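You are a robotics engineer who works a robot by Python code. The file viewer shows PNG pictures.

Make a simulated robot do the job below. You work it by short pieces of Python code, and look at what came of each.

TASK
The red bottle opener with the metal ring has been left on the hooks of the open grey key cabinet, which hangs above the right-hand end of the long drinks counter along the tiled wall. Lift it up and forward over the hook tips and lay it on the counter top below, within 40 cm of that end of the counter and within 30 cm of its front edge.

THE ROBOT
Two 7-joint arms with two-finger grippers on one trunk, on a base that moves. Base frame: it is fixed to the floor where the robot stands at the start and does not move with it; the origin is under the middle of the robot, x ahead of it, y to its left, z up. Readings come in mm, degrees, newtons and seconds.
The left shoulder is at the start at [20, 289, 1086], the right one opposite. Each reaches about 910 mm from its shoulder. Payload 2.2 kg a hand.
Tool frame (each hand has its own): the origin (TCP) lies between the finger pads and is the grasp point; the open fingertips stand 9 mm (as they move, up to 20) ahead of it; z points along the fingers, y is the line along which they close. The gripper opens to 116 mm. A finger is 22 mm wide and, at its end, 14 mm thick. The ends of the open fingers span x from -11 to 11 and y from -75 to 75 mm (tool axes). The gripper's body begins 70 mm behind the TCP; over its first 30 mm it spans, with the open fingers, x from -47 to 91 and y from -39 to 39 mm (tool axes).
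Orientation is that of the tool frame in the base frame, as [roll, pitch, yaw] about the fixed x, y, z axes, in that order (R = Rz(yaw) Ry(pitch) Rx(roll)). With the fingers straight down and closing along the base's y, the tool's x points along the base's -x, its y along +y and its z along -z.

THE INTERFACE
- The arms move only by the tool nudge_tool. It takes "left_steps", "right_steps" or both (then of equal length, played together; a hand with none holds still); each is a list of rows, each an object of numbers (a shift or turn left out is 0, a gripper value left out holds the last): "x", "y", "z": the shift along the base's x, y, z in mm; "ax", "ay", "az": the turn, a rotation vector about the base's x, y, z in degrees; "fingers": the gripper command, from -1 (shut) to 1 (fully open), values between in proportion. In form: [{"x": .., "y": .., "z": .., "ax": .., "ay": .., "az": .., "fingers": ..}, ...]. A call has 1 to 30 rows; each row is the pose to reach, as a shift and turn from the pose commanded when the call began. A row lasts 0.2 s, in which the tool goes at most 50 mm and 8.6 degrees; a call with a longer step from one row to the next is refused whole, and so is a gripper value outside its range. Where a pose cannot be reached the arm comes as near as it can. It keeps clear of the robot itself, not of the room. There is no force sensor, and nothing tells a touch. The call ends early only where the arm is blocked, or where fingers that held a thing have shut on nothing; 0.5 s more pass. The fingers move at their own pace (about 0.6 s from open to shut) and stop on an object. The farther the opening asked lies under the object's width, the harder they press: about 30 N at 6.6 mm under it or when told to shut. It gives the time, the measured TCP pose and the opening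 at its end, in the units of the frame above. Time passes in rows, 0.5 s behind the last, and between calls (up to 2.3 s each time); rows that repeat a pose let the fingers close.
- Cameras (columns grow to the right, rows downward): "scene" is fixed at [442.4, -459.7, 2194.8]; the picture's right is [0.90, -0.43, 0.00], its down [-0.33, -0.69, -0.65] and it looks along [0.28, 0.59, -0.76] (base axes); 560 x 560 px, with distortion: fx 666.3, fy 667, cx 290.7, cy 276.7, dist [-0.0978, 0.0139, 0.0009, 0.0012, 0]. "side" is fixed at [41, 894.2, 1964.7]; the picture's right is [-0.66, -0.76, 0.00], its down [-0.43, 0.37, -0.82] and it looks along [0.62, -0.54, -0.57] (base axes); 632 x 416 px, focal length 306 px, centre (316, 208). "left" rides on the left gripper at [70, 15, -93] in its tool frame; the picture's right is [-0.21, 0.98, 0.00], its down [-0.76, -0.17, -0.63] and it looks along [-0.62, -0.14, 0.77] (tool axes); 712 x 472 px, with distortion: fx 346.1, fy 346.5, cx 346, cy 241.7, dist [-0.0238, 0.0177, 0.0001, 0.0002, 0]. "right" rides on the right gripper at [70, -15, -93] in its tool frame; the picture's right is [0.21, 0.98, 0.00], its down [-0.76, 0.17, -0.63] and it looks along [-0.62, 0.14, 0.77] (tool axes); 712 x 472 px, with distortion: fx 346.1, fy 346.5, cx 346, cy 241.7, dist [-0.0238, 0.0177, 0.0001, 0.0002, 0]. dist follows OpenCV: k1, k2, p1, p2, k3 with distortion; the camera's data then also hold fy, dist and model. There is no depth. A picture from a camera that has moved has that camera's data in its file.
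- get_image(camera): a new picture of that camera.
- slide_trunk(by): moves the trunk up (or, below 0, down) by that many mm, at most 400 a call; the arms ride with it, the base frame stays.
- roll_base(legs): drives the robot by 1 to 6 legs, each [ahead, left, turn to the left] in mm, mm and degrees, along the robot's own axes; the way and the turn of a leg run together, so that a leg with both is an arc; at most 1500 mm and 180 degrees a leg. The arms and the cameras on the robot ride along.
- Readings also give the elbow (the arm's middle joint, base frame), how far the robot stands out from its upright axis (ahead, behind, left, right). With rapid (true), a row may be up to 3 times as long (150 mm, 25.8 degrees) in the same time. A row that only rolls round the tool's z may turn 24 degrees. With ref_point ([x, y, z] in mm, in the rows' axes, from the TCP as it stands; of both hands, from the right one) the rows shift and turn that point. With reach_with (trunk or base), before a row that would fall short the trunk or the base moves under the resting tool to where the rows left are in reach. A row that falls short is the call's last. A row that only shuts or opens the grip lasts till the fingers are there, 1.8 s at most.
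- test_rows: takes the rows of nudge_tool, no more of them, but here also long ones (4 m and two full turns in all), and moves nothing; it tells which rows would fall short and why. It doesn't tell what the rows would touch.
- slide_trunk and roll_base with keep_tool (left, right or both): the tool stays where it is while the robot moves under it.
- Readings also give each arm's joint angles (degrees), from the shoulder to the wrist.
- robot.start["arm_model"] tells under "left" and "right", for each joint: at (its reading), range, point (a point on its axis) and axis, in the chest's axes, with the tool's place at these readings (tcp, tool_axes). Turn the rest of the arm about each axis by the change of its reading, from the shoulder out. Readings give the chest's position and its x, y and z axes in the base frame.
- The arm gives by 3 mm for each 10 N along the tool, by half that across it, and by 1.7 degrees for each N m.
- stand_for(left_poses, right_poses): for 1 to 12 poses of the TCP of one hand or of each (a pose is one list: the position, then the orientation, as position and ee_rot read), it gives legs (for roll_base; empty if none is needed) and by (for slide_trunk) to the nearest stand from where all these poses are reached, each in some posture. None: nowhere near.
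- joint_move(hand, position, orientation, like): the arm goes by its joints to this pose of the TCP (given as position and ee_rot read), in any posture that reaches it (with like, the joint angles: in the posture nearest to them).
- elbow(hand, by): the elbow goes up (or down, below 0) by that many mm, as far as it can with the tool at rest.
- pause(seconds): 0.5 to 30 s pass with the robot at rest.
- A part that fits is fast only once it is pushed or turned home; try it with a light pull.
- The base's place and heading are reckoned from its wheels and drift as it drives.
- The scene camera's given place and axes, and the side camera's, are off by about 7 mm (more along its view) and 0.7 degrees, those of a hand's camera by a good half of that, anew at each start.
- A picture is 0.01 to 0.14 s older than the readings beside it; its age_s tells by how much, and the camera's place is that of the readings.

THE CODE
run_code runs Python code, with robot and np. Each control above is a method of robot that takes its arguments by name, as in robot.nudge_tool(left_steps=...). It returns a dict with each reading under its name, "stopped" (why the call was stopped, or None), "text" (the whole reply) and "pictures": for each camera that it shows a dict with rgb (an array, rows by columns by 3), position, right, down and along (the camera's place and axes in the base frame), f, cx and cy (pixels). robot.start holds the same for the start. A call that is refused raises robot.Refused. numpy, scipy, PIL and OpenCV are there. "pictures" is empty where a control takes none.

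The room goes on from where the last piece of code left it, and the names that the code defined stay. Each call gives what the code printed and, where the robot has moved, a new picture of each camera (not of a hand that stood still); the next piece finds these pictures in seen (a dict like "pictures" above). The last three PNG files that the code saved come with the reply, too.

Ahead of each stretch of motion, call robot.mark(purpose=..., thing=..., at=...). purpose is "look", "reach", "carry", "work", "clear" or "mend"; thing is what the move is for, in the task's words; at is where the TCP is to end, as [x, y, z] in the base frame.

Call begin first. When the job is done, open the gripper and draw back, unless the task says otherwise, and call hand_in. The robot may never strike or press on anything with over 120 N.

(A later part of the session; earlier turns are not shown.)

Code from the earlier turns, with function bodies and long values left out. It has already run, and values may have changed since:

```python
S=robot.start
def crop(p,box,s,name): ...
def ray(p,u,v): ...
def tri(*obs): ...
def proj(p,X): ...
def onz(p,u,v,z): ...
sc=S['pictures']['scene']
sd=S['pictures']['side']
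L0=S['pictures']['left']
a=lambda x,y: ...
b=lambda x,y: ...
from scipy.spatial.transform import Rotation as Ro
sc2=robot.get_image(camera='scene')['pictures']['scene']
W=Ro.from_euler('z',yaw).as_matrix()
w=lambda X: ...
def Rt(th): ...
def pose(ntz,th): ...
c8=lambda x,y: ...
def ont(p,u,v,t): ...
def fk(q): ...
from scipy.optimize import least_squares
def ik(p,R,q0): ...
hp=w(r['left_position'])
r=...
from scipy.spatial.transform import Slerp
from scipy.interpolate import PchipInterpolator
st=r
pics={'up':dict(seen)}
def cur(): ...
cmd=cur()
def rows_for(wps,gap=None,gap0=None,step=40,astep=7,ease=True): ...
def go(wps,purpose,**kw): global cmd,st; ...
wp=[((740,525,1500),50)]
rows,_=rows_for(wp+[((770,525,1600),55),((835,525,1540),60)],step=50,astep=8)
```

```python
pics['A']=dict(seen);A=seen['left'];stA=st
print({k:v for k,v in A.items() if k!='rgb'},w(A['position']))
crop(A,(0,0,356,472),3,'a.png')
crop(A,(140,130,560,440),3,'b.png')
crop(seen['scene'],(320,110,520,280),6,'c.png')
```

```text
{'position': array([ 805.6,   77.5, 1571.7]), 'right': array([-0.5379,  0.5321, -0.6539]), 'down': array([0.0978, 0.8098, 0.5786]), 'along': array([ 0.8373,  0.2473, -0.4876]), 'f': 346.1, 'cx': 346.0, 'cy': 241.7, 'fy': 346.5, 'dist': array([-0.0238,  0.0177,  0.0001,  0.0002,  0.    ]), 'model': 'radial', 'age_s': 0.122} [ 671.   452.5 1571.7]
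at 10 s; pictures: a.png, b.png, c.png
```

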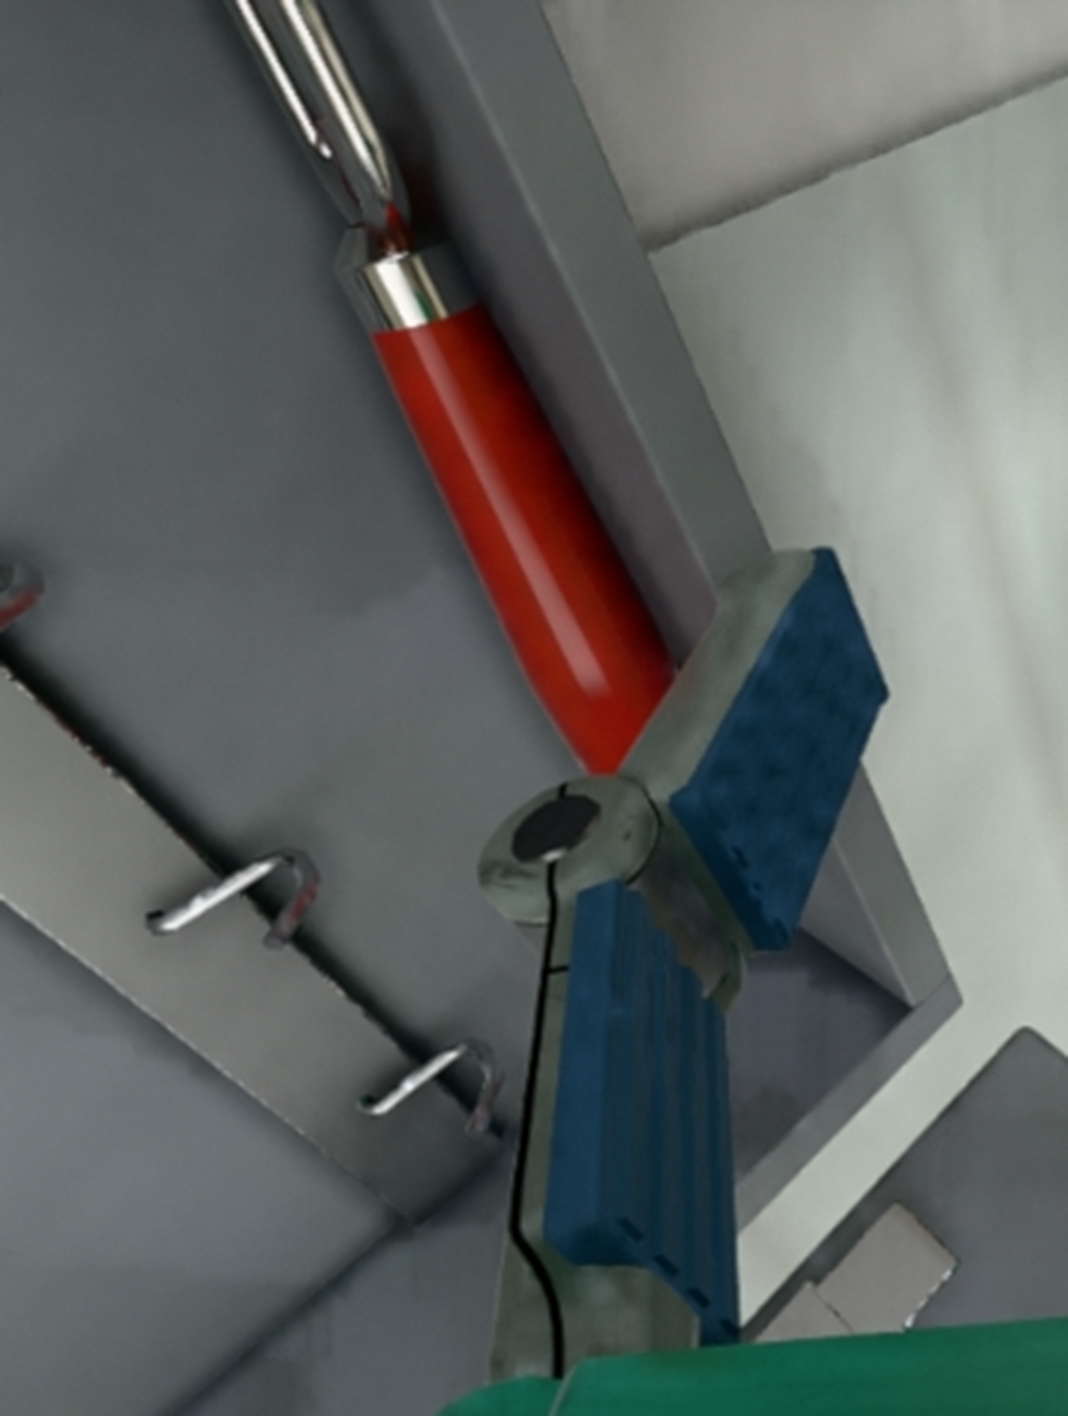

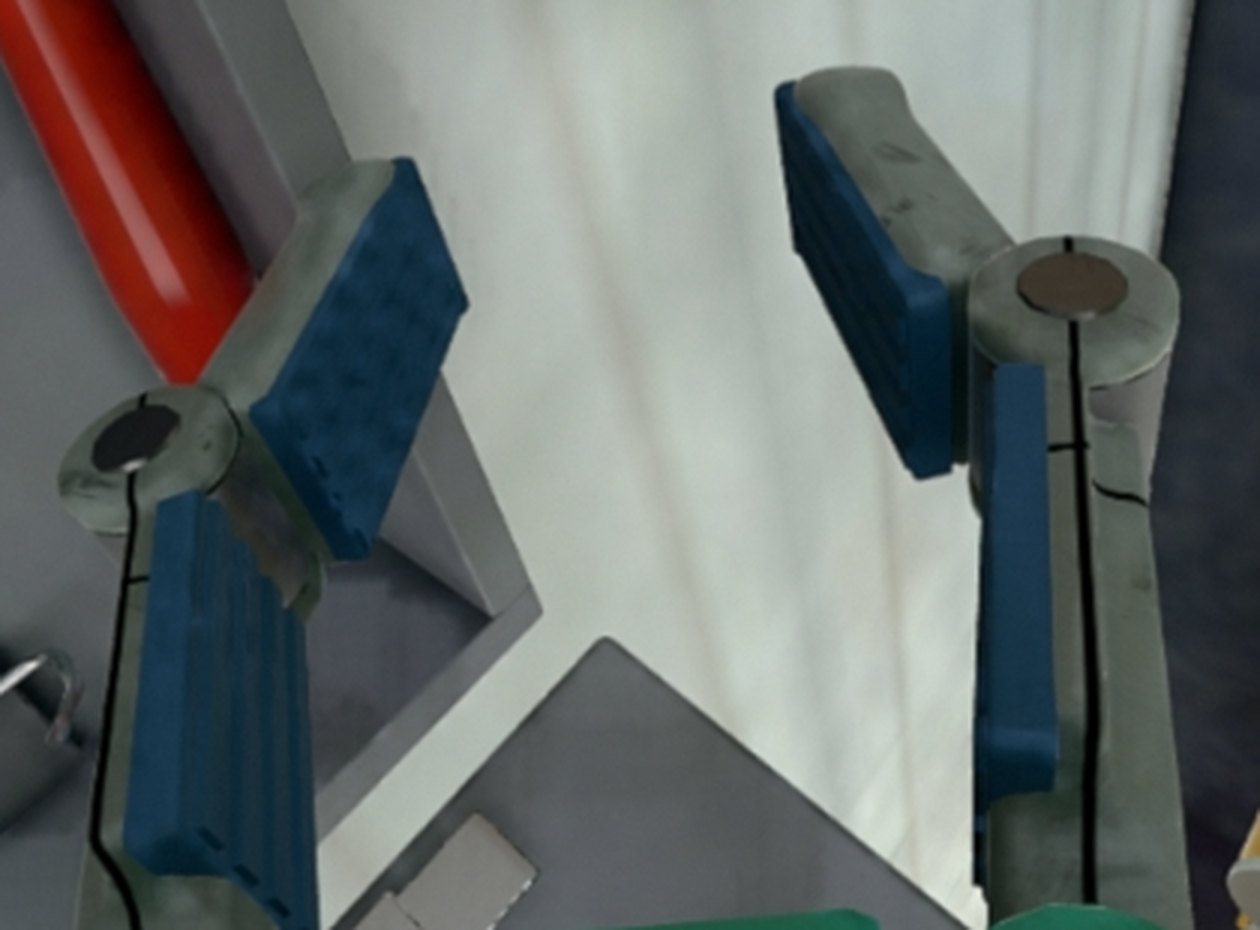

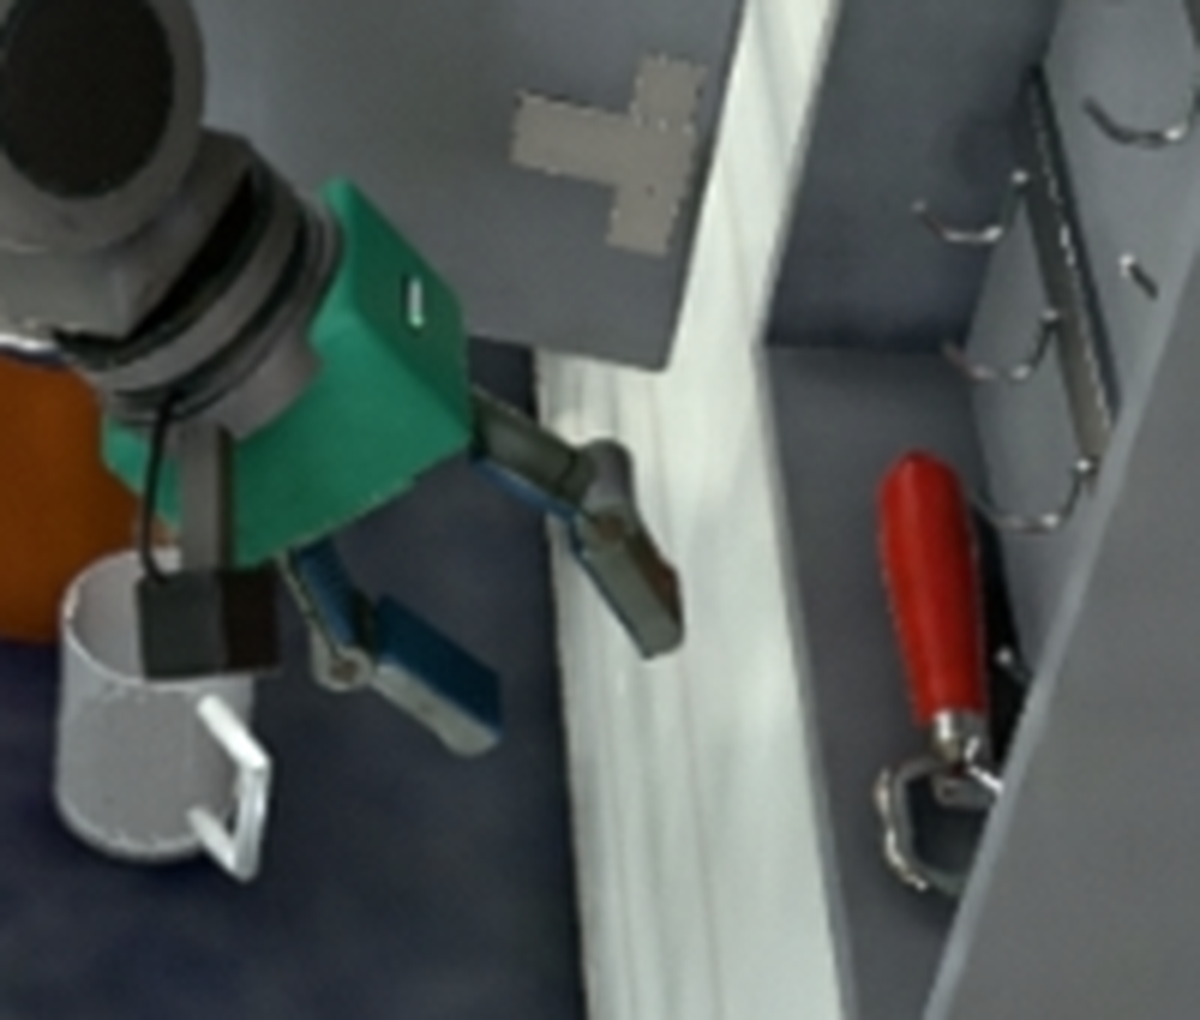

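```python
def toolpose(s): return np.array(s['left_position']),Ro.from_euler('xyz',s['left_ee_rot'],degrees=True).as_matrix()
def intool(p,s,u,v,x=11):
    P,R=toolpose(s);o,r=ray(p,u,v);o=(o-P)@R;r=r@R;return (o+r*(x-o[0])/r[0]).round(1)
P,R=toolpose(stA);print('cam in tool',(A['position']-P)@R,A['right']@R,A['down']@R,A['along']@R)
fb=lambda x,y:(140+x/3-.5,130+y/3-.5)
for nm,q,x in [('U pad tip near',(413,158),11),('U pad tip far',(468,303),-11),('U pad base near',(268,420),11),('U pad base far',(370,558),-11),('U outer tip',(305,190),11),('U tip mid',(350,162),11),('U knuckle c',(137,437),12),('U knuckle out',(60,480),11),
  ('L pad tip near',(776,88),11),('L pad tip far',(795,250),-11),('L pad base near',(908,290),11),('L pad base far',(916,478),-11),('L outer tip',(895,75),11),('L tip mid',(850,66),11),('L knuckle c',(1072,284),12),('L knuckle out',(1180,300),11),('L back',(1010,243),11)]:
    print(nm,intool(A,stA,*fb(*q),x))
print('open', intool(L0,S,153,222,11),intool(L0,S,551,145,11),intool(L0,S,81,327,12),intool(L0,S,639,245,12))
fa=lambda x,y:(A,x/3-.5,y/3-.5); scA=pics['A']['scene']
fc=lambda x,y:(scA,320+x/6-.5,110+y/6-.5)
for nm,o1,o2 in [('inner corner',fa(912,1007),fc(766,346)),('hook1 base',fa(366,1104),fc(1021,177)),('hook2 base',fa(153,920),fc(1051,317)),('hook1 tip',fa(476,1127),fc(919,207)),('hook2 tip',fa(274,938),fc(946,346)),('collar',fa(410,285),fc(956,725)),('door corner',fa(1025,1027),fc(665,370)),('U knuckle',(A,*fb(137,437)),fc(608,527)),('L knuckle',(A,*fb(1072,284)),fc(345,665))]:
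    X,e=tri(o1,o2);print(nm,w(X),e,((X-P)@R).round(1))
```

```text
cam in tool [ 69.89430051  14.27239749 -93.39563923] [-2.15771188e-01  9.76470544e-01 -3.16937078e-04] [-0.75735207 -0.16761734 -0.63122192] [-0.6163944  -0.13590582  0.77560936]
U pad tip near [ 11.  -25.8  24.2]
U pad tip far [-11.  -25.1  21.5]
U pad base near [ 11.  -32.6 -22.7]
U pad base far [-11.  -31.1 -22. ]
U outer tip [ 11.  -40.   21.4]
U tip mid [ 11.  -35.   26.6]
U knuckle c [ 12.  -45.5 -23.2]
U knuckle out [ 11.  -52.8 -26.3]
L pad tip near [11.  20.8 23.4]
L pad tip far [-11.   20.2  20.2]
L pad base near [ 11.   27.4 -19.7]
L pad base far [-11.   26.8 -22. ]
L outer tip [11.  34.6 20.7]
L tip mid [11.  30.1 25.2]
L knuckle c [ 12.   40.1 -23.9]
L knuckle out [ 11.   47.6 -26.9]
L back [ 11.   37.4 -15.5]
open [ 11.  -73.4  14.1] [11.  72.5 13.8] [ 12.  -70.4 -36.5] [ 12.   67.5 -37.7]
inner corner [ 808.6  624.6 1515.9] [2.1, 2.1] [-101.9  -51.5   40.1]
hook1 base [ 852.9  591.2 1599. ] [1.3, 1.3] [ -68.1 -139.9    8. ]
hook2 base [ 852.5  539.6 1598.8] [1.5, 1.5] [ -16.5 -139.2    7.9]
hook1 tip [ 830.5  592.3 1587.7] [1.3, 1.3] [ -69.3 -115.7    1.4]
hook2 tip [ 830.4  540.6 1587.7] [1.5, 1.5] [ -17.6 -115.3    1.3]
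collar [ 837.8  475.6 1525. ] [0.4, 0.4] [ 47.2 -78.5  52.9]
door corner [ 783.6  623.4 1506.7] [1.6, 1.6] [-100.9  -26.7   30.2]
U knuckle [ 752.2  503.2 1559.9] [1.2, 1.2] [ 19.4 -38.5 -30.3]
L knuckle [ 696.6  507.  1506.1] [0.2, 0.2] [ 15.2  38.9 -27.5]
at 10 s; pictures: none, as the robot has not moved
```

```python
go([((762,518,1548),55),((795,512,1572),62)],'reach',gap=52,step=25,astep=5);pics['B']=None;stB=st
```

```text
stopped None tcp [ 792.1  510.2 1574.4] rot err [-0.2  0.1  0.2] gap 50.7 q [155.3, -4.6, -37.2, 58.6, 32.6, -78.6, 60.2] elbow [ 406.1  354.8 1655.7] [-480.0, 10.0]
at 12 s; pictures: scene, left, side
```

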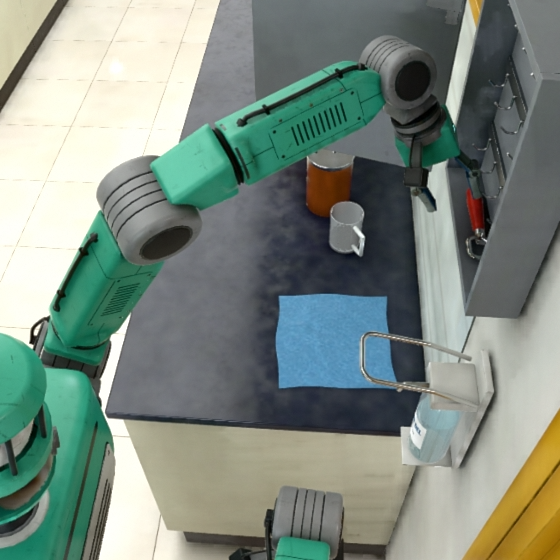

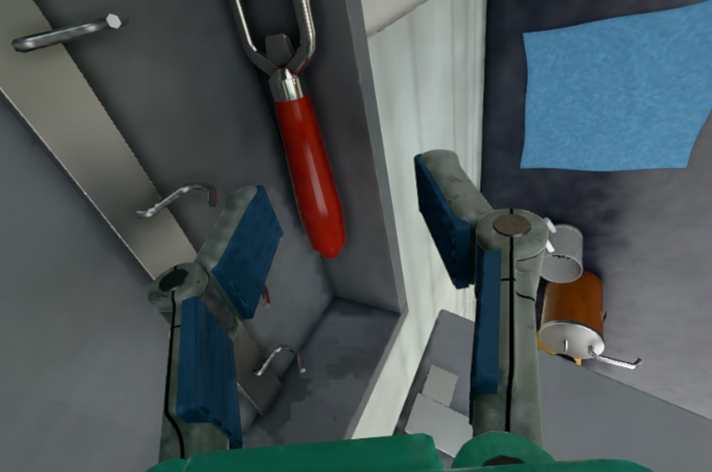

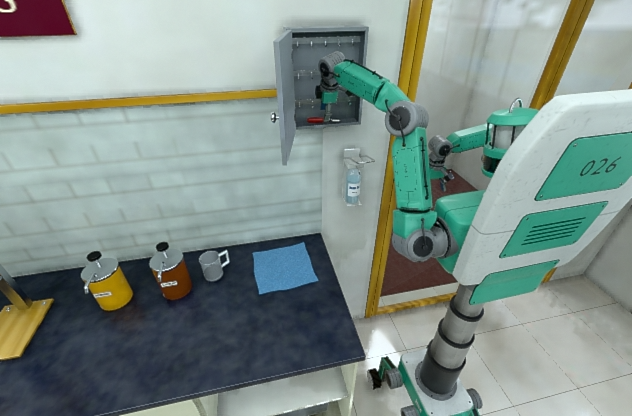

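```python
pics['B']=dict(seen);B=seen['left'];scB=seen['scene']
def cropg(p,box,s,name,g=0.7):
    im=(255*(p['rgb']/255.)**g).astype(np.uint8);crop(im,box,s,name)
cropg(B,(200,0,480,280),5,'a.png')
cropg(B,(120,160,560,440),4,'b.png')
cropg(scB,(390,120,520,280),8,'c.png')
```

```text
at 12 s; pictures: a.png, b.png, c.png
```

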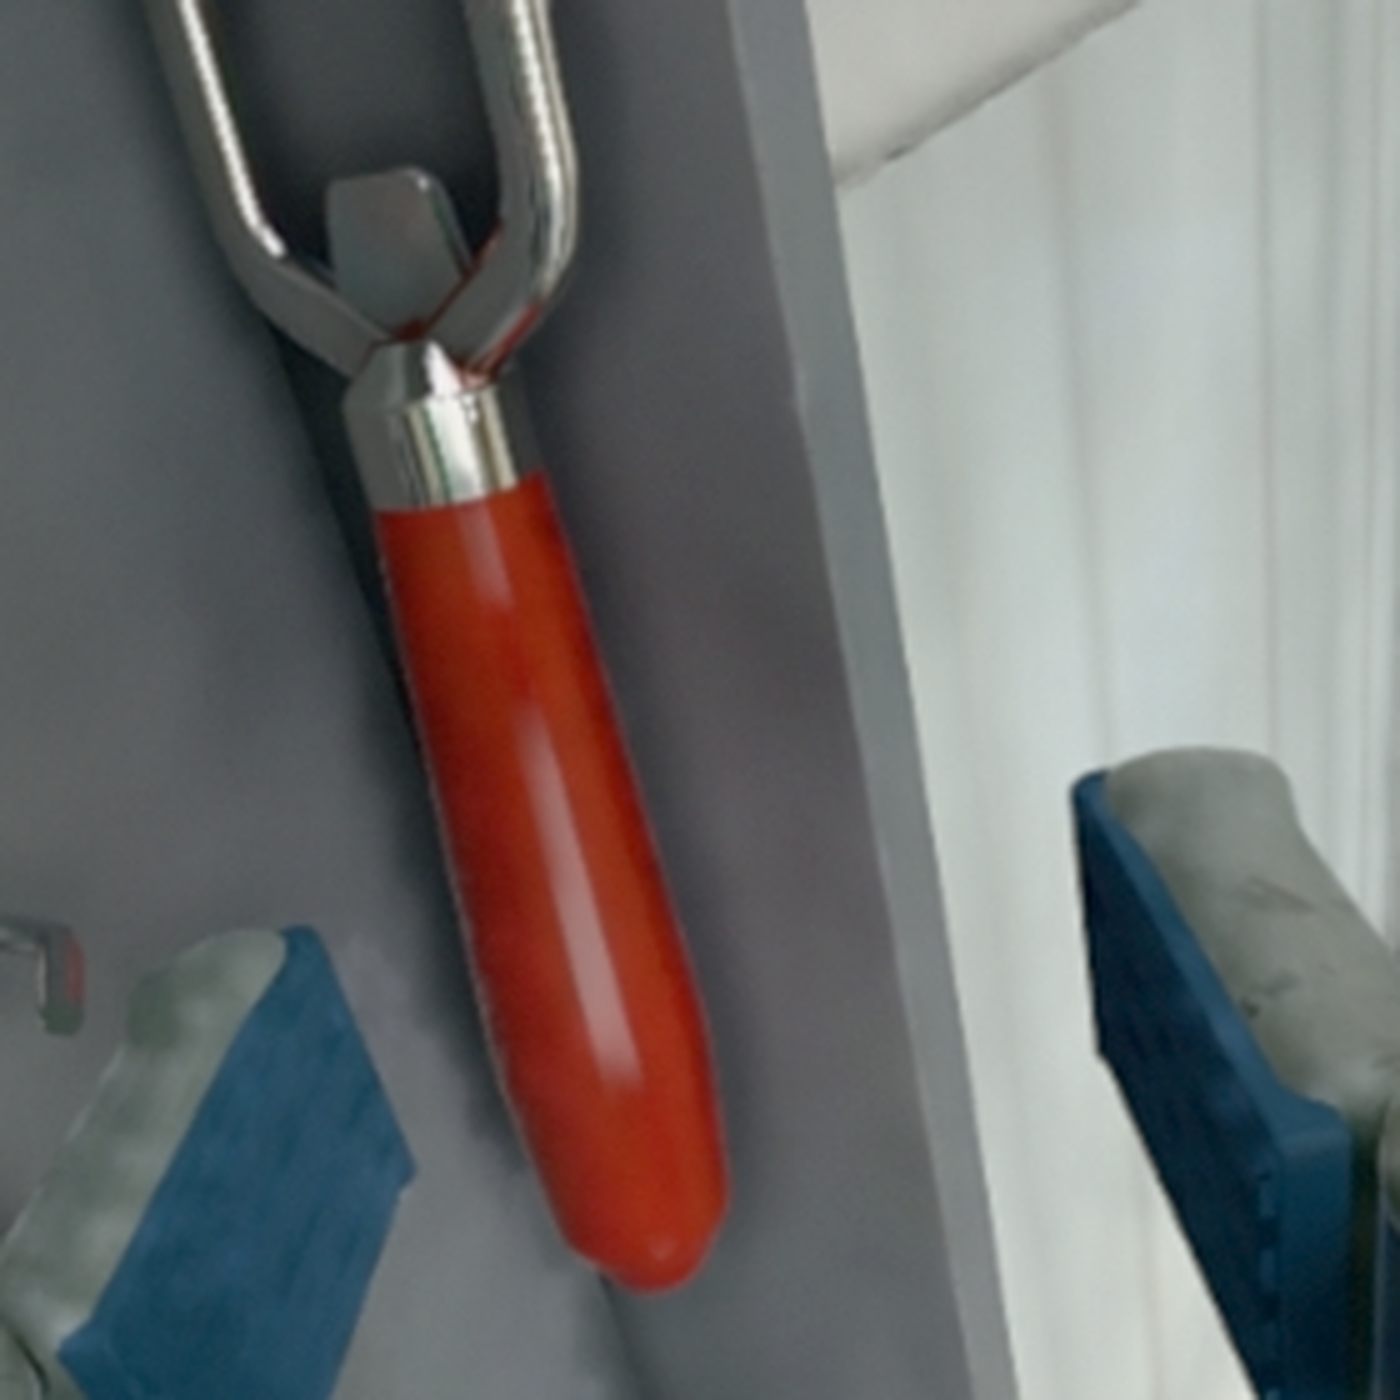

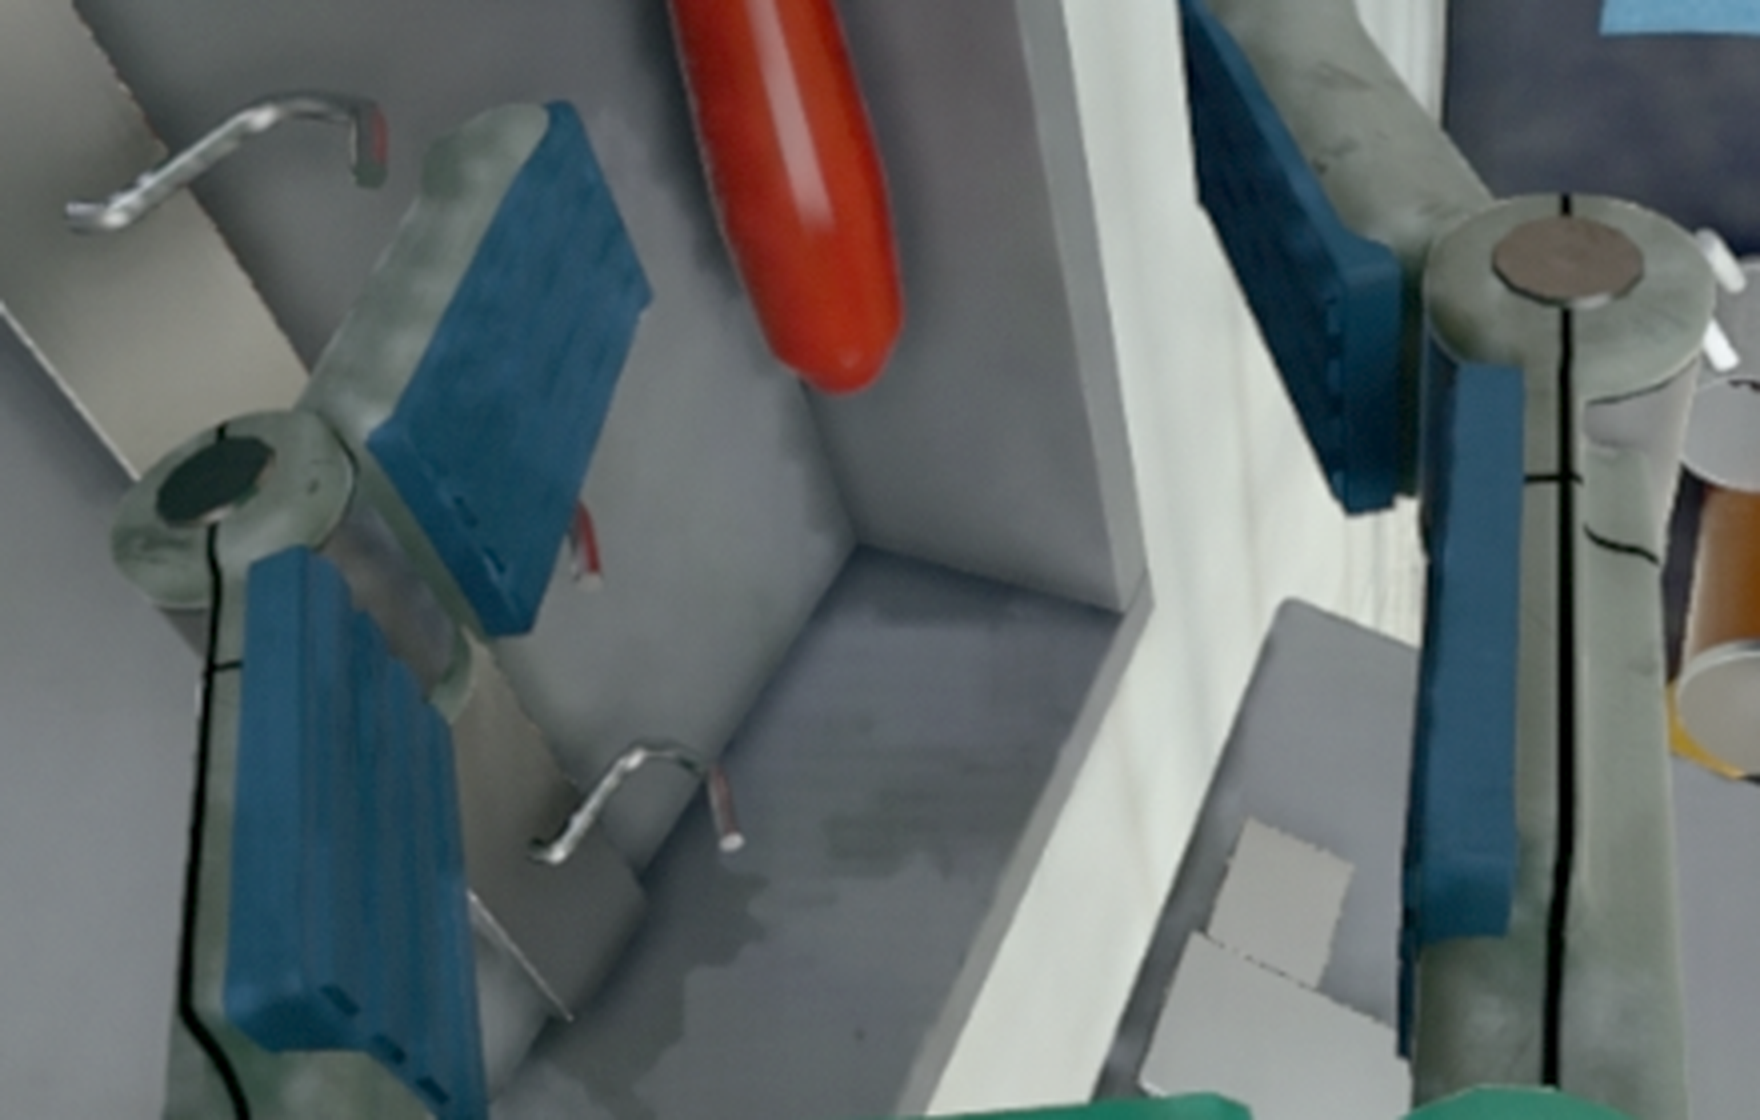

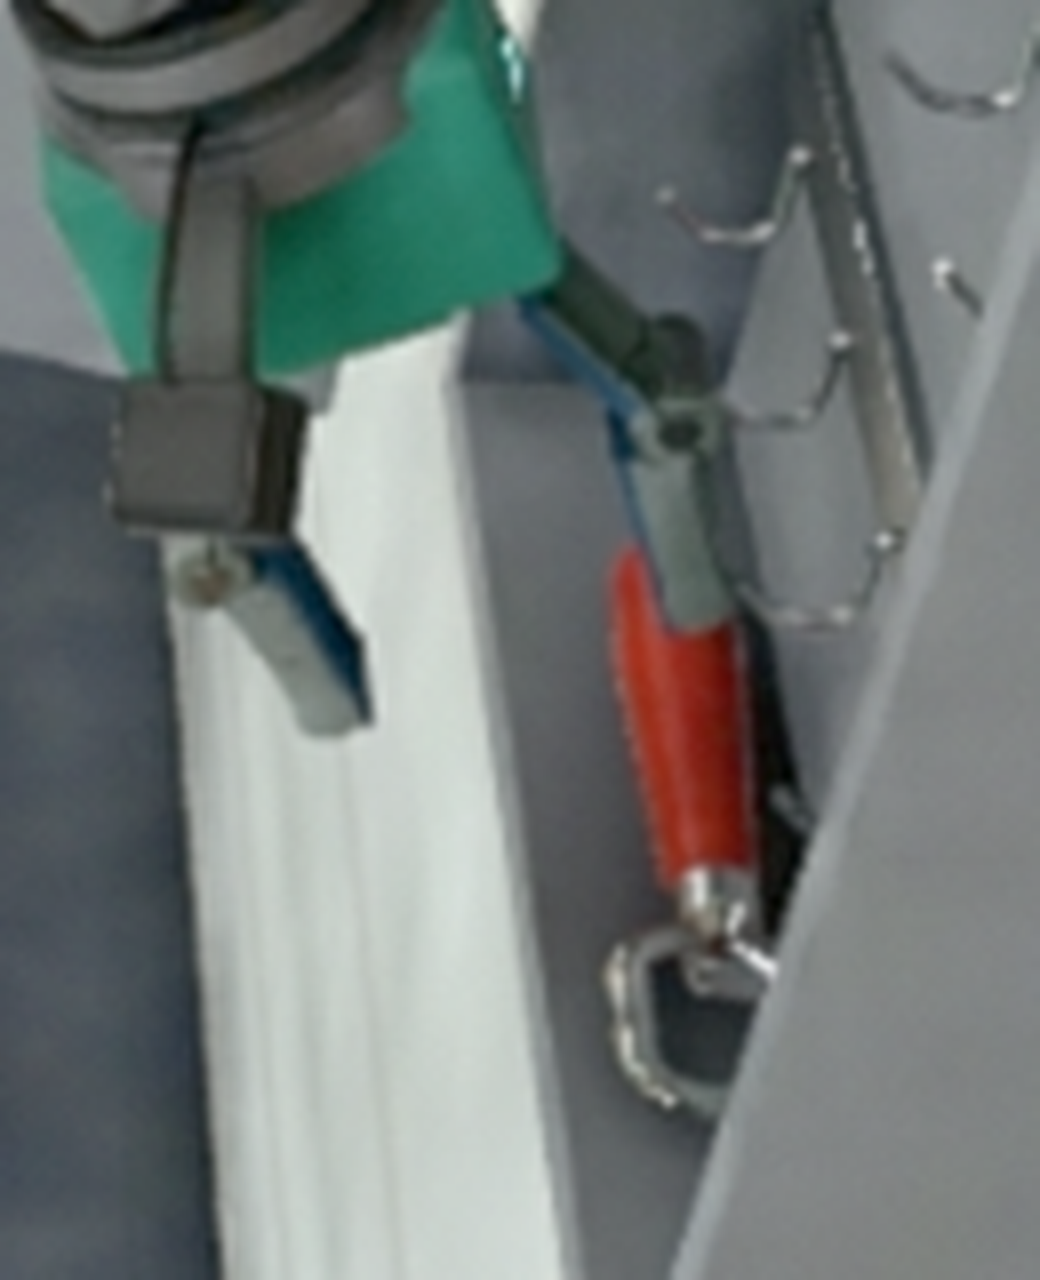

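```python
ba=lambda x,y:(200+x/5-.5,y/5-.5)
bb=lambda x,y:(120+x/4-.5,160+y/4-.5)
bc=lambda x,y:(390+x/8-.5,120+y/8-.5)
U=pics['up']['left']
cams={'sc':sc,'sd':sd,'A':A,'B':B,'U':U}
states={'A':stA,'B':stB,'U':r}
o2=lambda t:t[1:]
WP={
'inner':dict(A=o2(fa(912,1007)),B=bb(1121,613),sc=bc(465,383)),
'outer':dict(A=o2(fa(961,998)),B=bb(1152,603)),
'backL':dict(B=bb(858,543),sc=o2(c8(329,228))),
'h1b':dict(A=o2(fa(366,1104)),B=bb(540,853),sc=bc(803,156),sd=o2(b(238,550))),
'h2b':dict(A=o2(fa(153,920)),sc=bc(843,342),sd=o2(b(315,548))),
'h3b':dict(B=bb(82,215),sc=bc(886,540),sd=o2(b(387,546))),
'h1t':dict(A=o2(fa(476,1127)),B=bb(731,842),sc=bc(666,195)),
'h2t':dict(A=o2(fa(274,938)),B=bb(588,580),sc=o2(fc(946,346))),
'h3t':dict(B=bb(370,175),sc=o2(c8(337,415))),
'h4t':dict(B=(113,21),sc=o2(c8(379,635))),
'door':dict(A=o2(fa(1025,1027)),B=bb(1287,597),sc=o2(fc(665,370))),
'collar':dict(A=o2(fa(427,318)),B=ba(460,492),sc=bc(712,880)),
'cl1':dict(A=(577.5,183),B=(520.5,167.5),sc=(386.5,296.3),sd=(252,252.5)),
'cl2':dict(A=(599,25),B=(523.5,32.5),U=(424.5,141),sd=(304,241.5)),
'cl3':dict(B=(687,166.5),sc=(278.7,295.5),sd=(258.7,294)),
'cl4':dict(sc=(278.5,387.5),sd=(318,280)),
'cnt':dict(sc=(106,412),sd=(364.5,356)),
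'cntb':dict(U=(357,190),sd=(320.5,232.7)),
'fbr':dict(sc=o2(a(184,1260)),sd=o2(b(603,686))),
'ftr':dict(sc=o2(a(488,318)),sd=o2(b(650,115))),
'dbo':dict(sc=(256.5,134),sd=o2(b(160,930))),
}
# finger observations: state, camera, side(-1 upper), point, pixel
FO=[('A','A',-1,'tn',fb(413,158)),('A','A',-1,'tf',fb(468,303)),('A','A',-1,'bn',fb(268,420)),('A','A',-1,'bf',fb(370,558)),('A','A',-1,'k',fb(137,437)),
('A','A',1,'tn',fb(776,88)),('A','A',1,'tf',fb(795,250)),('A','A',1,'bn',fb(908,290)),('A','A',1,'bf',fb(916,478)),('A','A',1,'k',fb(1072,284)),
('A','sc',-1,'k',o2(fc(608,527))),('A','sc',1,'k',o2(fc(345,665))),('A','sc',1,'tn',o2(fc(502,735))),('A','sc',1,'tf',o2(fc(498,672))),
('B','B',-1,'tn',bb(570,103)),('B','B',-1,'tf',bb(652,295)),('B','B',-1,'bn',bb(394,447)),('B','B',-1,'bf',bb(530,630)),('B','B',-1,'k',bb(216,481)),
('B','B',1,'tn',ba(1073,783)),('B','B',1,'tf',ba(1098,1050)),('B','B',1,'bn',bb(1342,275)),('B','B',1,'bf',bb(1346,513)),('B','B',1,'k',bb(1568,258)),
('B','sc',-1,'k',bc(681,430)),('B','sc',1,'k',bc(209,578)),('B','sc',1,'tn',bc(371,720)),('B','sc',1,'tf',bc(365,637)),
('U','U',-1,'k',(81,327)),('U','U',1,'k',(639,245)),('U','U',-1,'tn',(153,222)),('U','U',1,'tn',(551,145)),('U','U',-1,'tf',(183,265)),('U','U',1,'tf',(541,200)),('U','U',-1,'bf',(178,348)),('U','U',1,'bf',(550,298))]
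names=list(WP)
def adj(p,d):
    M=np.stack([p['right'],p['down'],p['along']],1);q=dict(p)
    M2=M@Ro.from_rotvec(np.radians(d[3:6])).as_matrix()
    q['position']=p['position']+M@d[:3];q['right'],q['down'],q['along']=M2.T;return q
def fpt(F,phi,side,nm):
    py,pz,ky,kz,ty,tz,by,bz,px,kx=F
    x,y,z={'k':(kx,ky,kz),'tn':(px,ty,tz),'tf':(-px,ty,tz),'bn':(px,by,bz),'bf':(-px,by,bz)}[nm] if isinstance(nm,str) else nm
    c,s=np.cos(np.radians(phi)),np.sin(np.radians(phi))
    return np.array([x,side*(py+(y-py)*c+(z-pz)*s),pz-(y-py)*s+(z-pz)*c])
def unpack(x):
    hk=list(states);n=len(hk)
    C={'sc':adj(sc,x[0:6]),'sd':adj(sd,x[6:12])}
    for i,k in enumerate(hk): C[k]=adj(cams[k],x[12:18]+x[28+6*i:34+6*i])
    o=28+6*n
    return C,x[18:28],dict(zip(hk,x[o:o+n])),dict(zip(names,x[o+n:].reshape(-1,3))),x[28:o].reshape(-1,6)
Mt=np.array([[-0.2095,0.9778,0],[-0.759,-0.1627,-0.6304],[-0.6164,-0.1321,0.7763]])
P_,R_=toolpose(S);Mt=np.stack([L0['right']@R_,L0['down']@R_,L0['along']@R_])
camT=dict(L0);camT['position']=np.array([70,15,-93.]);camT['right'],camT['down'],camT['along']=Mt
def tool_from_cam(c,ct):
    R=np.stack([c['right'],c['down'],c['along']],1)@np.stack([ct['right'],ct['down'],ct['along']]);return c['position']-R@ct['position'],R
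def res(x):
    C,F,phi,X,nz=unpack(x);out=[];ct=adj(camT,x[12:18])
    for nm in names:
        for k,uv in WP[nm].items(): out+=list((proj(C[k],X[nm])[0]-uv)/(0.5 if k=='sc' else 0.8))
    for s_,k,sd_,nm,uv in FO:
        p=fpt(F,phi[s_],sd_,nm)
        if k=='sc':
            P,R=tool_from_cam(C[s_],ct);out+=list((proj(C[k],P+R@p)[0]-uv)/0.5)
        else: out+=list((proj(ct,p)[0]-uv)/(0.7 if nm=='k' else 1.3))
    out+=list(x[0:6]/[5,5,12,.5,.5,.5])+list(x[6:12]/[5,5,12,.5,.5,.5])+list(x[12:18]/[3,3,8,.3,.3,.3])
    out+=list((nz/[.7,.7,.7,.15,.15,.15]).ravel())+[phi['A']/.01,(F[8]-10.5)/1.]
    for k in states:
        if k!='U': out.append((2*fpt(F,phi[k],1,'tn')[1]-states[k]['left_finger_gap'])/2.)
    return np.array(out)
def solve():
    n=len(states)
    x0=np.r_[np.zeros(18),[15,-70,38,-23,21,19,26,-20,10.5,13],np.zeros(6*n),[(states[k]['left_finger_gap']-40.5)/3.1 for k in states],np.concatenate([tri(*[(cams[k],*uv) for k,uv in WP[nm].items()])[0] for nm in names])]
    return least_squares(res,x0,loss='soft_l1',x_scale='jac',max_nfev=60)
sol=solve();x=sol.x;C,F,phi,X,nz=unpack(x);ct=adj(camT,x[12:18])
np.set_printoptions(suppress=True,precision=2,linewidth=160)
print('rms',np.sqrt(np.mean(sol.fun**2)),np.abs(sol.fun).max());print(x[:18].reshape(3,6));print(F,phi);print(nz)
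for nm in names: print(nm,w(X[nm]))
for k in states: print(k,fpt(F,phi[k],1,'tn'),fpt(F,phi[k],1,'bn'),w(tool_from_cam(C[k],ct)[0]),w(states[k]['left_position']))
```

```text
rms 0.6516737220349992 3.8186812249636675
[[ 1.86 -0.54 -6.49  0.11 -0.   -0.6 ]
 [ 0.33  3.44  0.92 -0.44 -0.09  0.03]
 [ 1.37  1.92  6.67 -0.14 -0.1  -0.22]]
[ 23.64 -76.72  38.62 -26.11  20.89  16.17  26.82 -23.71  10.61  11.58] {'A': np.float64(-3.105698876317026e-10), 'B': np.float64(3.307960906055299), 'U': np.float64(27.88584503311633)}
[[-0.15  0.39 -0.12  0.04  0.02 -0.11]
 [ 0.13 -0.44  0.12 -0.    0.01  0.18]
 [ 0.04  0.07  0.01 -0.03  0.01  0.01]]
inner [ 812.8  635.8 1513.3]
outer [ 812.3  646.  1502.3]
backL [ 867.1  638.3 1511.8]
h1b [ 857.7  601.4 1598.3]
h2b [ 857.   548.6 1598.2]
h3b [ 856.8  496.1 1599. ]
h1t [ 834.6  602.6 1586.7]
h2t [ 834.3  549.6 1586.9]
h3t [ 834.   497.6 1587. ]
h4t [ 834.6  445.  1586.6]
door [ 786.9  633.6 1503.8]
collar [ 841.8  486.6 1522.7]
cl1 [796.5 880.8 878.5]
cl2 [816.2 608.8 884.3]
cl3 [522.3 863.4 879.7]
cl4 [541.8 592.6 883. ]
cnt [159.3 505.3 875.9]
cntb [881.4 503.6 872.9]
fbr [ 812.7  348.5 1502.1]
ftr [ 812.6  352.3 1858.7]
dbo [ 500.3  708.4 1504.5]
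A [10.61 20.89 16.17] [ 10.61  26.82 -23.71] [ 744.4  522.5 1512.9] [ 743.9  522.4 1511.6]
B [10.61 26.26 16.17] [ 10.61  29.87 -23.98] [ 793.7  509.9 1574. ] [ 792.1  510.2 1574.4]
U [10.61 64.66  6.67] [ 10.61  51.25 -31.35] [ 671.7  528.6 1248.5] [ 671.9  527.1 1247.3]
at 12 s; pictures: none, as the robot has not moved
```

```python
from scipy.ndimage import map_coordinates
def edges(p,rows,x0,x1):
    im=p['rgb'].astype(float);red=(im[...,0]-im[...,1])/(im[...,0]+im[...,1]+10);out=[]
    for v in rows:
        l=red[v,x0:x1];th=0.3;i=np.where(l>th)[0];i0,i1=i[0],i[-1]
        out+=[(x0+i0-(l[i0]-th)/(l[i0]-l[i0-1]),v),(x0+i1+(l[i1]-th)/(l[i1]-l[i1+1]),v)]
    return out
E={'A':edges(A,range(115,205,6),100,240),'B':edges(B,range(106,200,6),250,360),'sc':edges(sc2,range(203,227,2),455,495)}
def wray(c,uv):
    o,r_=ray(c,*uv);return o@W,r_@W
def ldist(o,r_,p0,d):
    nrm=np.cross(r_,d);nrm/=np.linalg.norm(nrm);s=np.linalg.lstsq(np.stack([r_,-d],1),p0-o,rcond=None)[0];return (p0-o)@nrm,s[1]
RY=[(k,*wray(C[k],uv)) for k in E for uv in E[k]]
def hres(h):
    out=[]
    for k,o,r_ in RY:
        d,s=ldist(o,r_,np.array([h[0],520,h[1]]),np.array([h[2],1,h[3]]));out.append((abs(d)-h[4]-h[5]*s)*(0.5 if k=='sc' else 1))
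    return out
hs=least_squares(hres,[842,1524,0,0,10,0]);print('handle n,z,dn,dz,r,dr',hs.x.round(3).tolist(),np.abs(hs.fun).max())
def line(obs,p0,free=True):
    ry=[wray(C[k],uv) for k,uv in obs]
    s=least_squares(lambda h:[ldist(o,r_,np.array([h[0],520,h[1]]),np.array([h[2],1,h[3]]))[0] for o,r_ in ry]+[h[2]*20,h[3]*20],[*p0,0,0]);return s.x.round(3).tolist(),s.fun.round(1)
print('front top',line([('A',o2(fa(432,0))),('A',o2(fa(716,595))),('A',o2(fa(912,1007))),('B',ba(726,0)),('B',ba(797,400)),('B',ba(970,1400)),('B',bb(1121,613))],[812,1513]))
print('front bot',line([('A',o2(fa(540,0))),('A',o2(fa(771,550))),('A',o2(fa(961,998))),('B',ba(806,0)),('B',ba(1019,1400)),('B',bb(1152,603))],[812,1502]))
print('back',line([('B',ba(275,335)),('B',ba(392,660)),('B',ba(602,1280)),('B',bb(858,543)),('sc',o2(c8(329,228))),('sc',o2(c8(400,600)))],[866,1513]))
def onzw(c,uv,z):
    o,r_=wray(c,uv);return (o+r_*(z-o[2])/r_[2]).round(1)
for uv in [ba(275,335),ba(392,660),ba(602,1280),bb(858,543)]: print(onzw(C['B'],uv,1513.3))
print('ring',[onzw(C['B'],ba(*q),1519) for q in [(145,0),(235,280),(552,0),(578,200)]])
def onx(uv,xx):
    o,r_=ray(ct,*uv);return (o+r_*(xx-o[0])/r_[0]).round(1)
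for q in [(1073,783),(1110,770),(1150,750),(1200,745),(1260,755),(1285,778),(1305,845),(1400,970)]: print('L',onx(ba(*q),10.5))
for q in [(315,930),(280,932),(240,930),(190,948),(140,985),(127,1010),(125,1050),(0,1265)]: print('U',onx(ba(*q),10.5))
```

```text
handle n,z,dn,dz,r,dr [842.241, 1524.341, 0.003, 0.062, 9.948, 0.059] 1.274905389732662
front top ([812.247, 1513.615, 0.005, -0.002], array([-0.1,  0.1, -0. ,  0. ,  0.1, -0.2,  0.1,  0.1, -0. ]))
front bot ([811.542, 1502.478, 0.005, -0.001], array([ 0. , -0. ,  0. , -0. ,  0.1, -0.1,  0.1, -0. ]))
back ([866.796, 1511.857, 0.002, 0.0], array([-0.2,  0.3, -0.2,  0.1, -0. ,  0. ,  0. ,  0. ]))
[ 865.6  474.4 1513.3]
[ 865.   506.4 1513.3]
[ 865.8  595.1 1513.3]
[ 865.6  635.9 1513.3]
ring [array([ 861.5,  447.7, 1519. ]), array([ 862.5,  468.4, 1519. ]), array([ 823.1,  453.7, 1519. ]), array([ 824.9,  466.5, 1519. ])]
L [10.5 26.3 16.2]
L [10.5 28.8 17. ]
L [10.5 31.7 18.7]
L [10.5 34.9 18.1]
L [10.5 38.1 15.1]
L [10.5 38.8 11.4]
L [10.5 37.8  2.9]
L [ 10.5  39.1 -11.5]
U [ 10.5 -26.4  16.5]
U [ 10.5 -29.1  17.2]
U [ 10.5 -32.5  18.8]
U [ 10.5 -36.   17.5]
U [ 10.5 -38.7  13.5]
U [ 10.5 -38.7  10.4]
U [ 10.5 -37.3   5.1]
U [ 10.5 -38.7 -16. ]
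at 12 s; pictures: none, as the robot has not moved
```

```python
off=np.array([-1.3,-2.1,2.0])
wp=[(np.array([811,519,1560])-off,68),(np.array([821,519,1546])-off,72)]
rows,_=rows_for(wp,step=12,astep=3);t=robot.test_rows(left_steps=rows)['text'];print(t)
if 'every row' in t:
    go(wp,'reach',step=12,astep=3);stC=st
```

```text
every row is in reach
stopped None tcp [ 822.6  519.1 1546.9] rot err [0.3 0.1 0.3] gap 50.7 q [143.6, 0.8, -37.5, 39.6, 29.3, -91.8, 65.4] elbow [ 465.2  386.6 1613.6] [-480.0, 10.0]
at 13 s; pictures: scene, left, side
```

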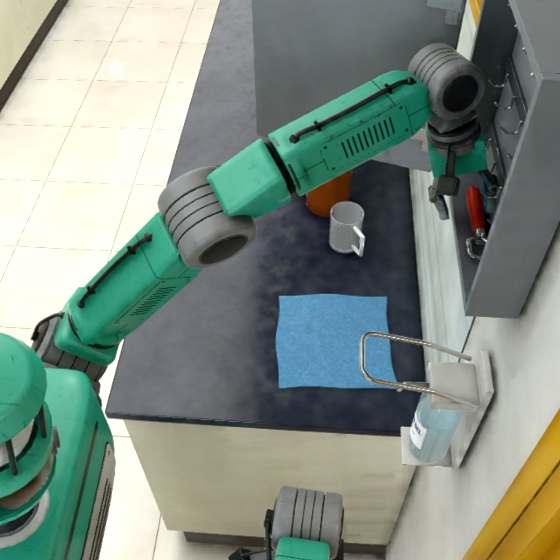

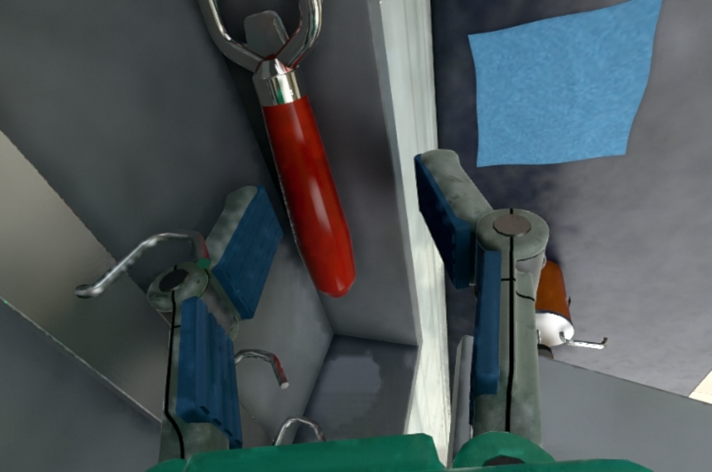

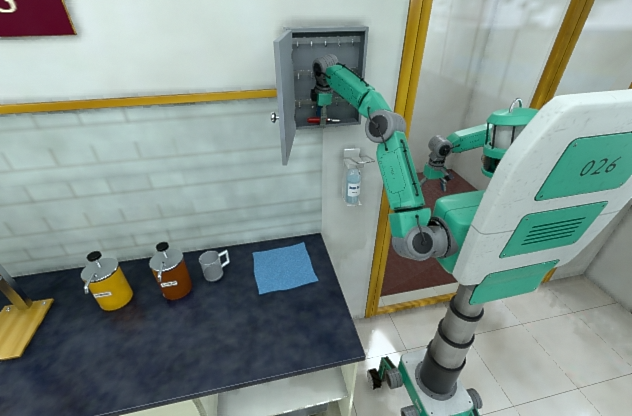

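```python
pics['C']=dict(seen);Cc=seen['left'];scC=seen['scene']
cropg(Cc,(190,0,470,300),5,'a.png')
cropg(Cc,(60,200,500,460),4,'b.png')
cropg(scC,(410,120,520,280),8,'c.png')
```

```text
at 13 s; pictures: a.png, b.png, c.png
```

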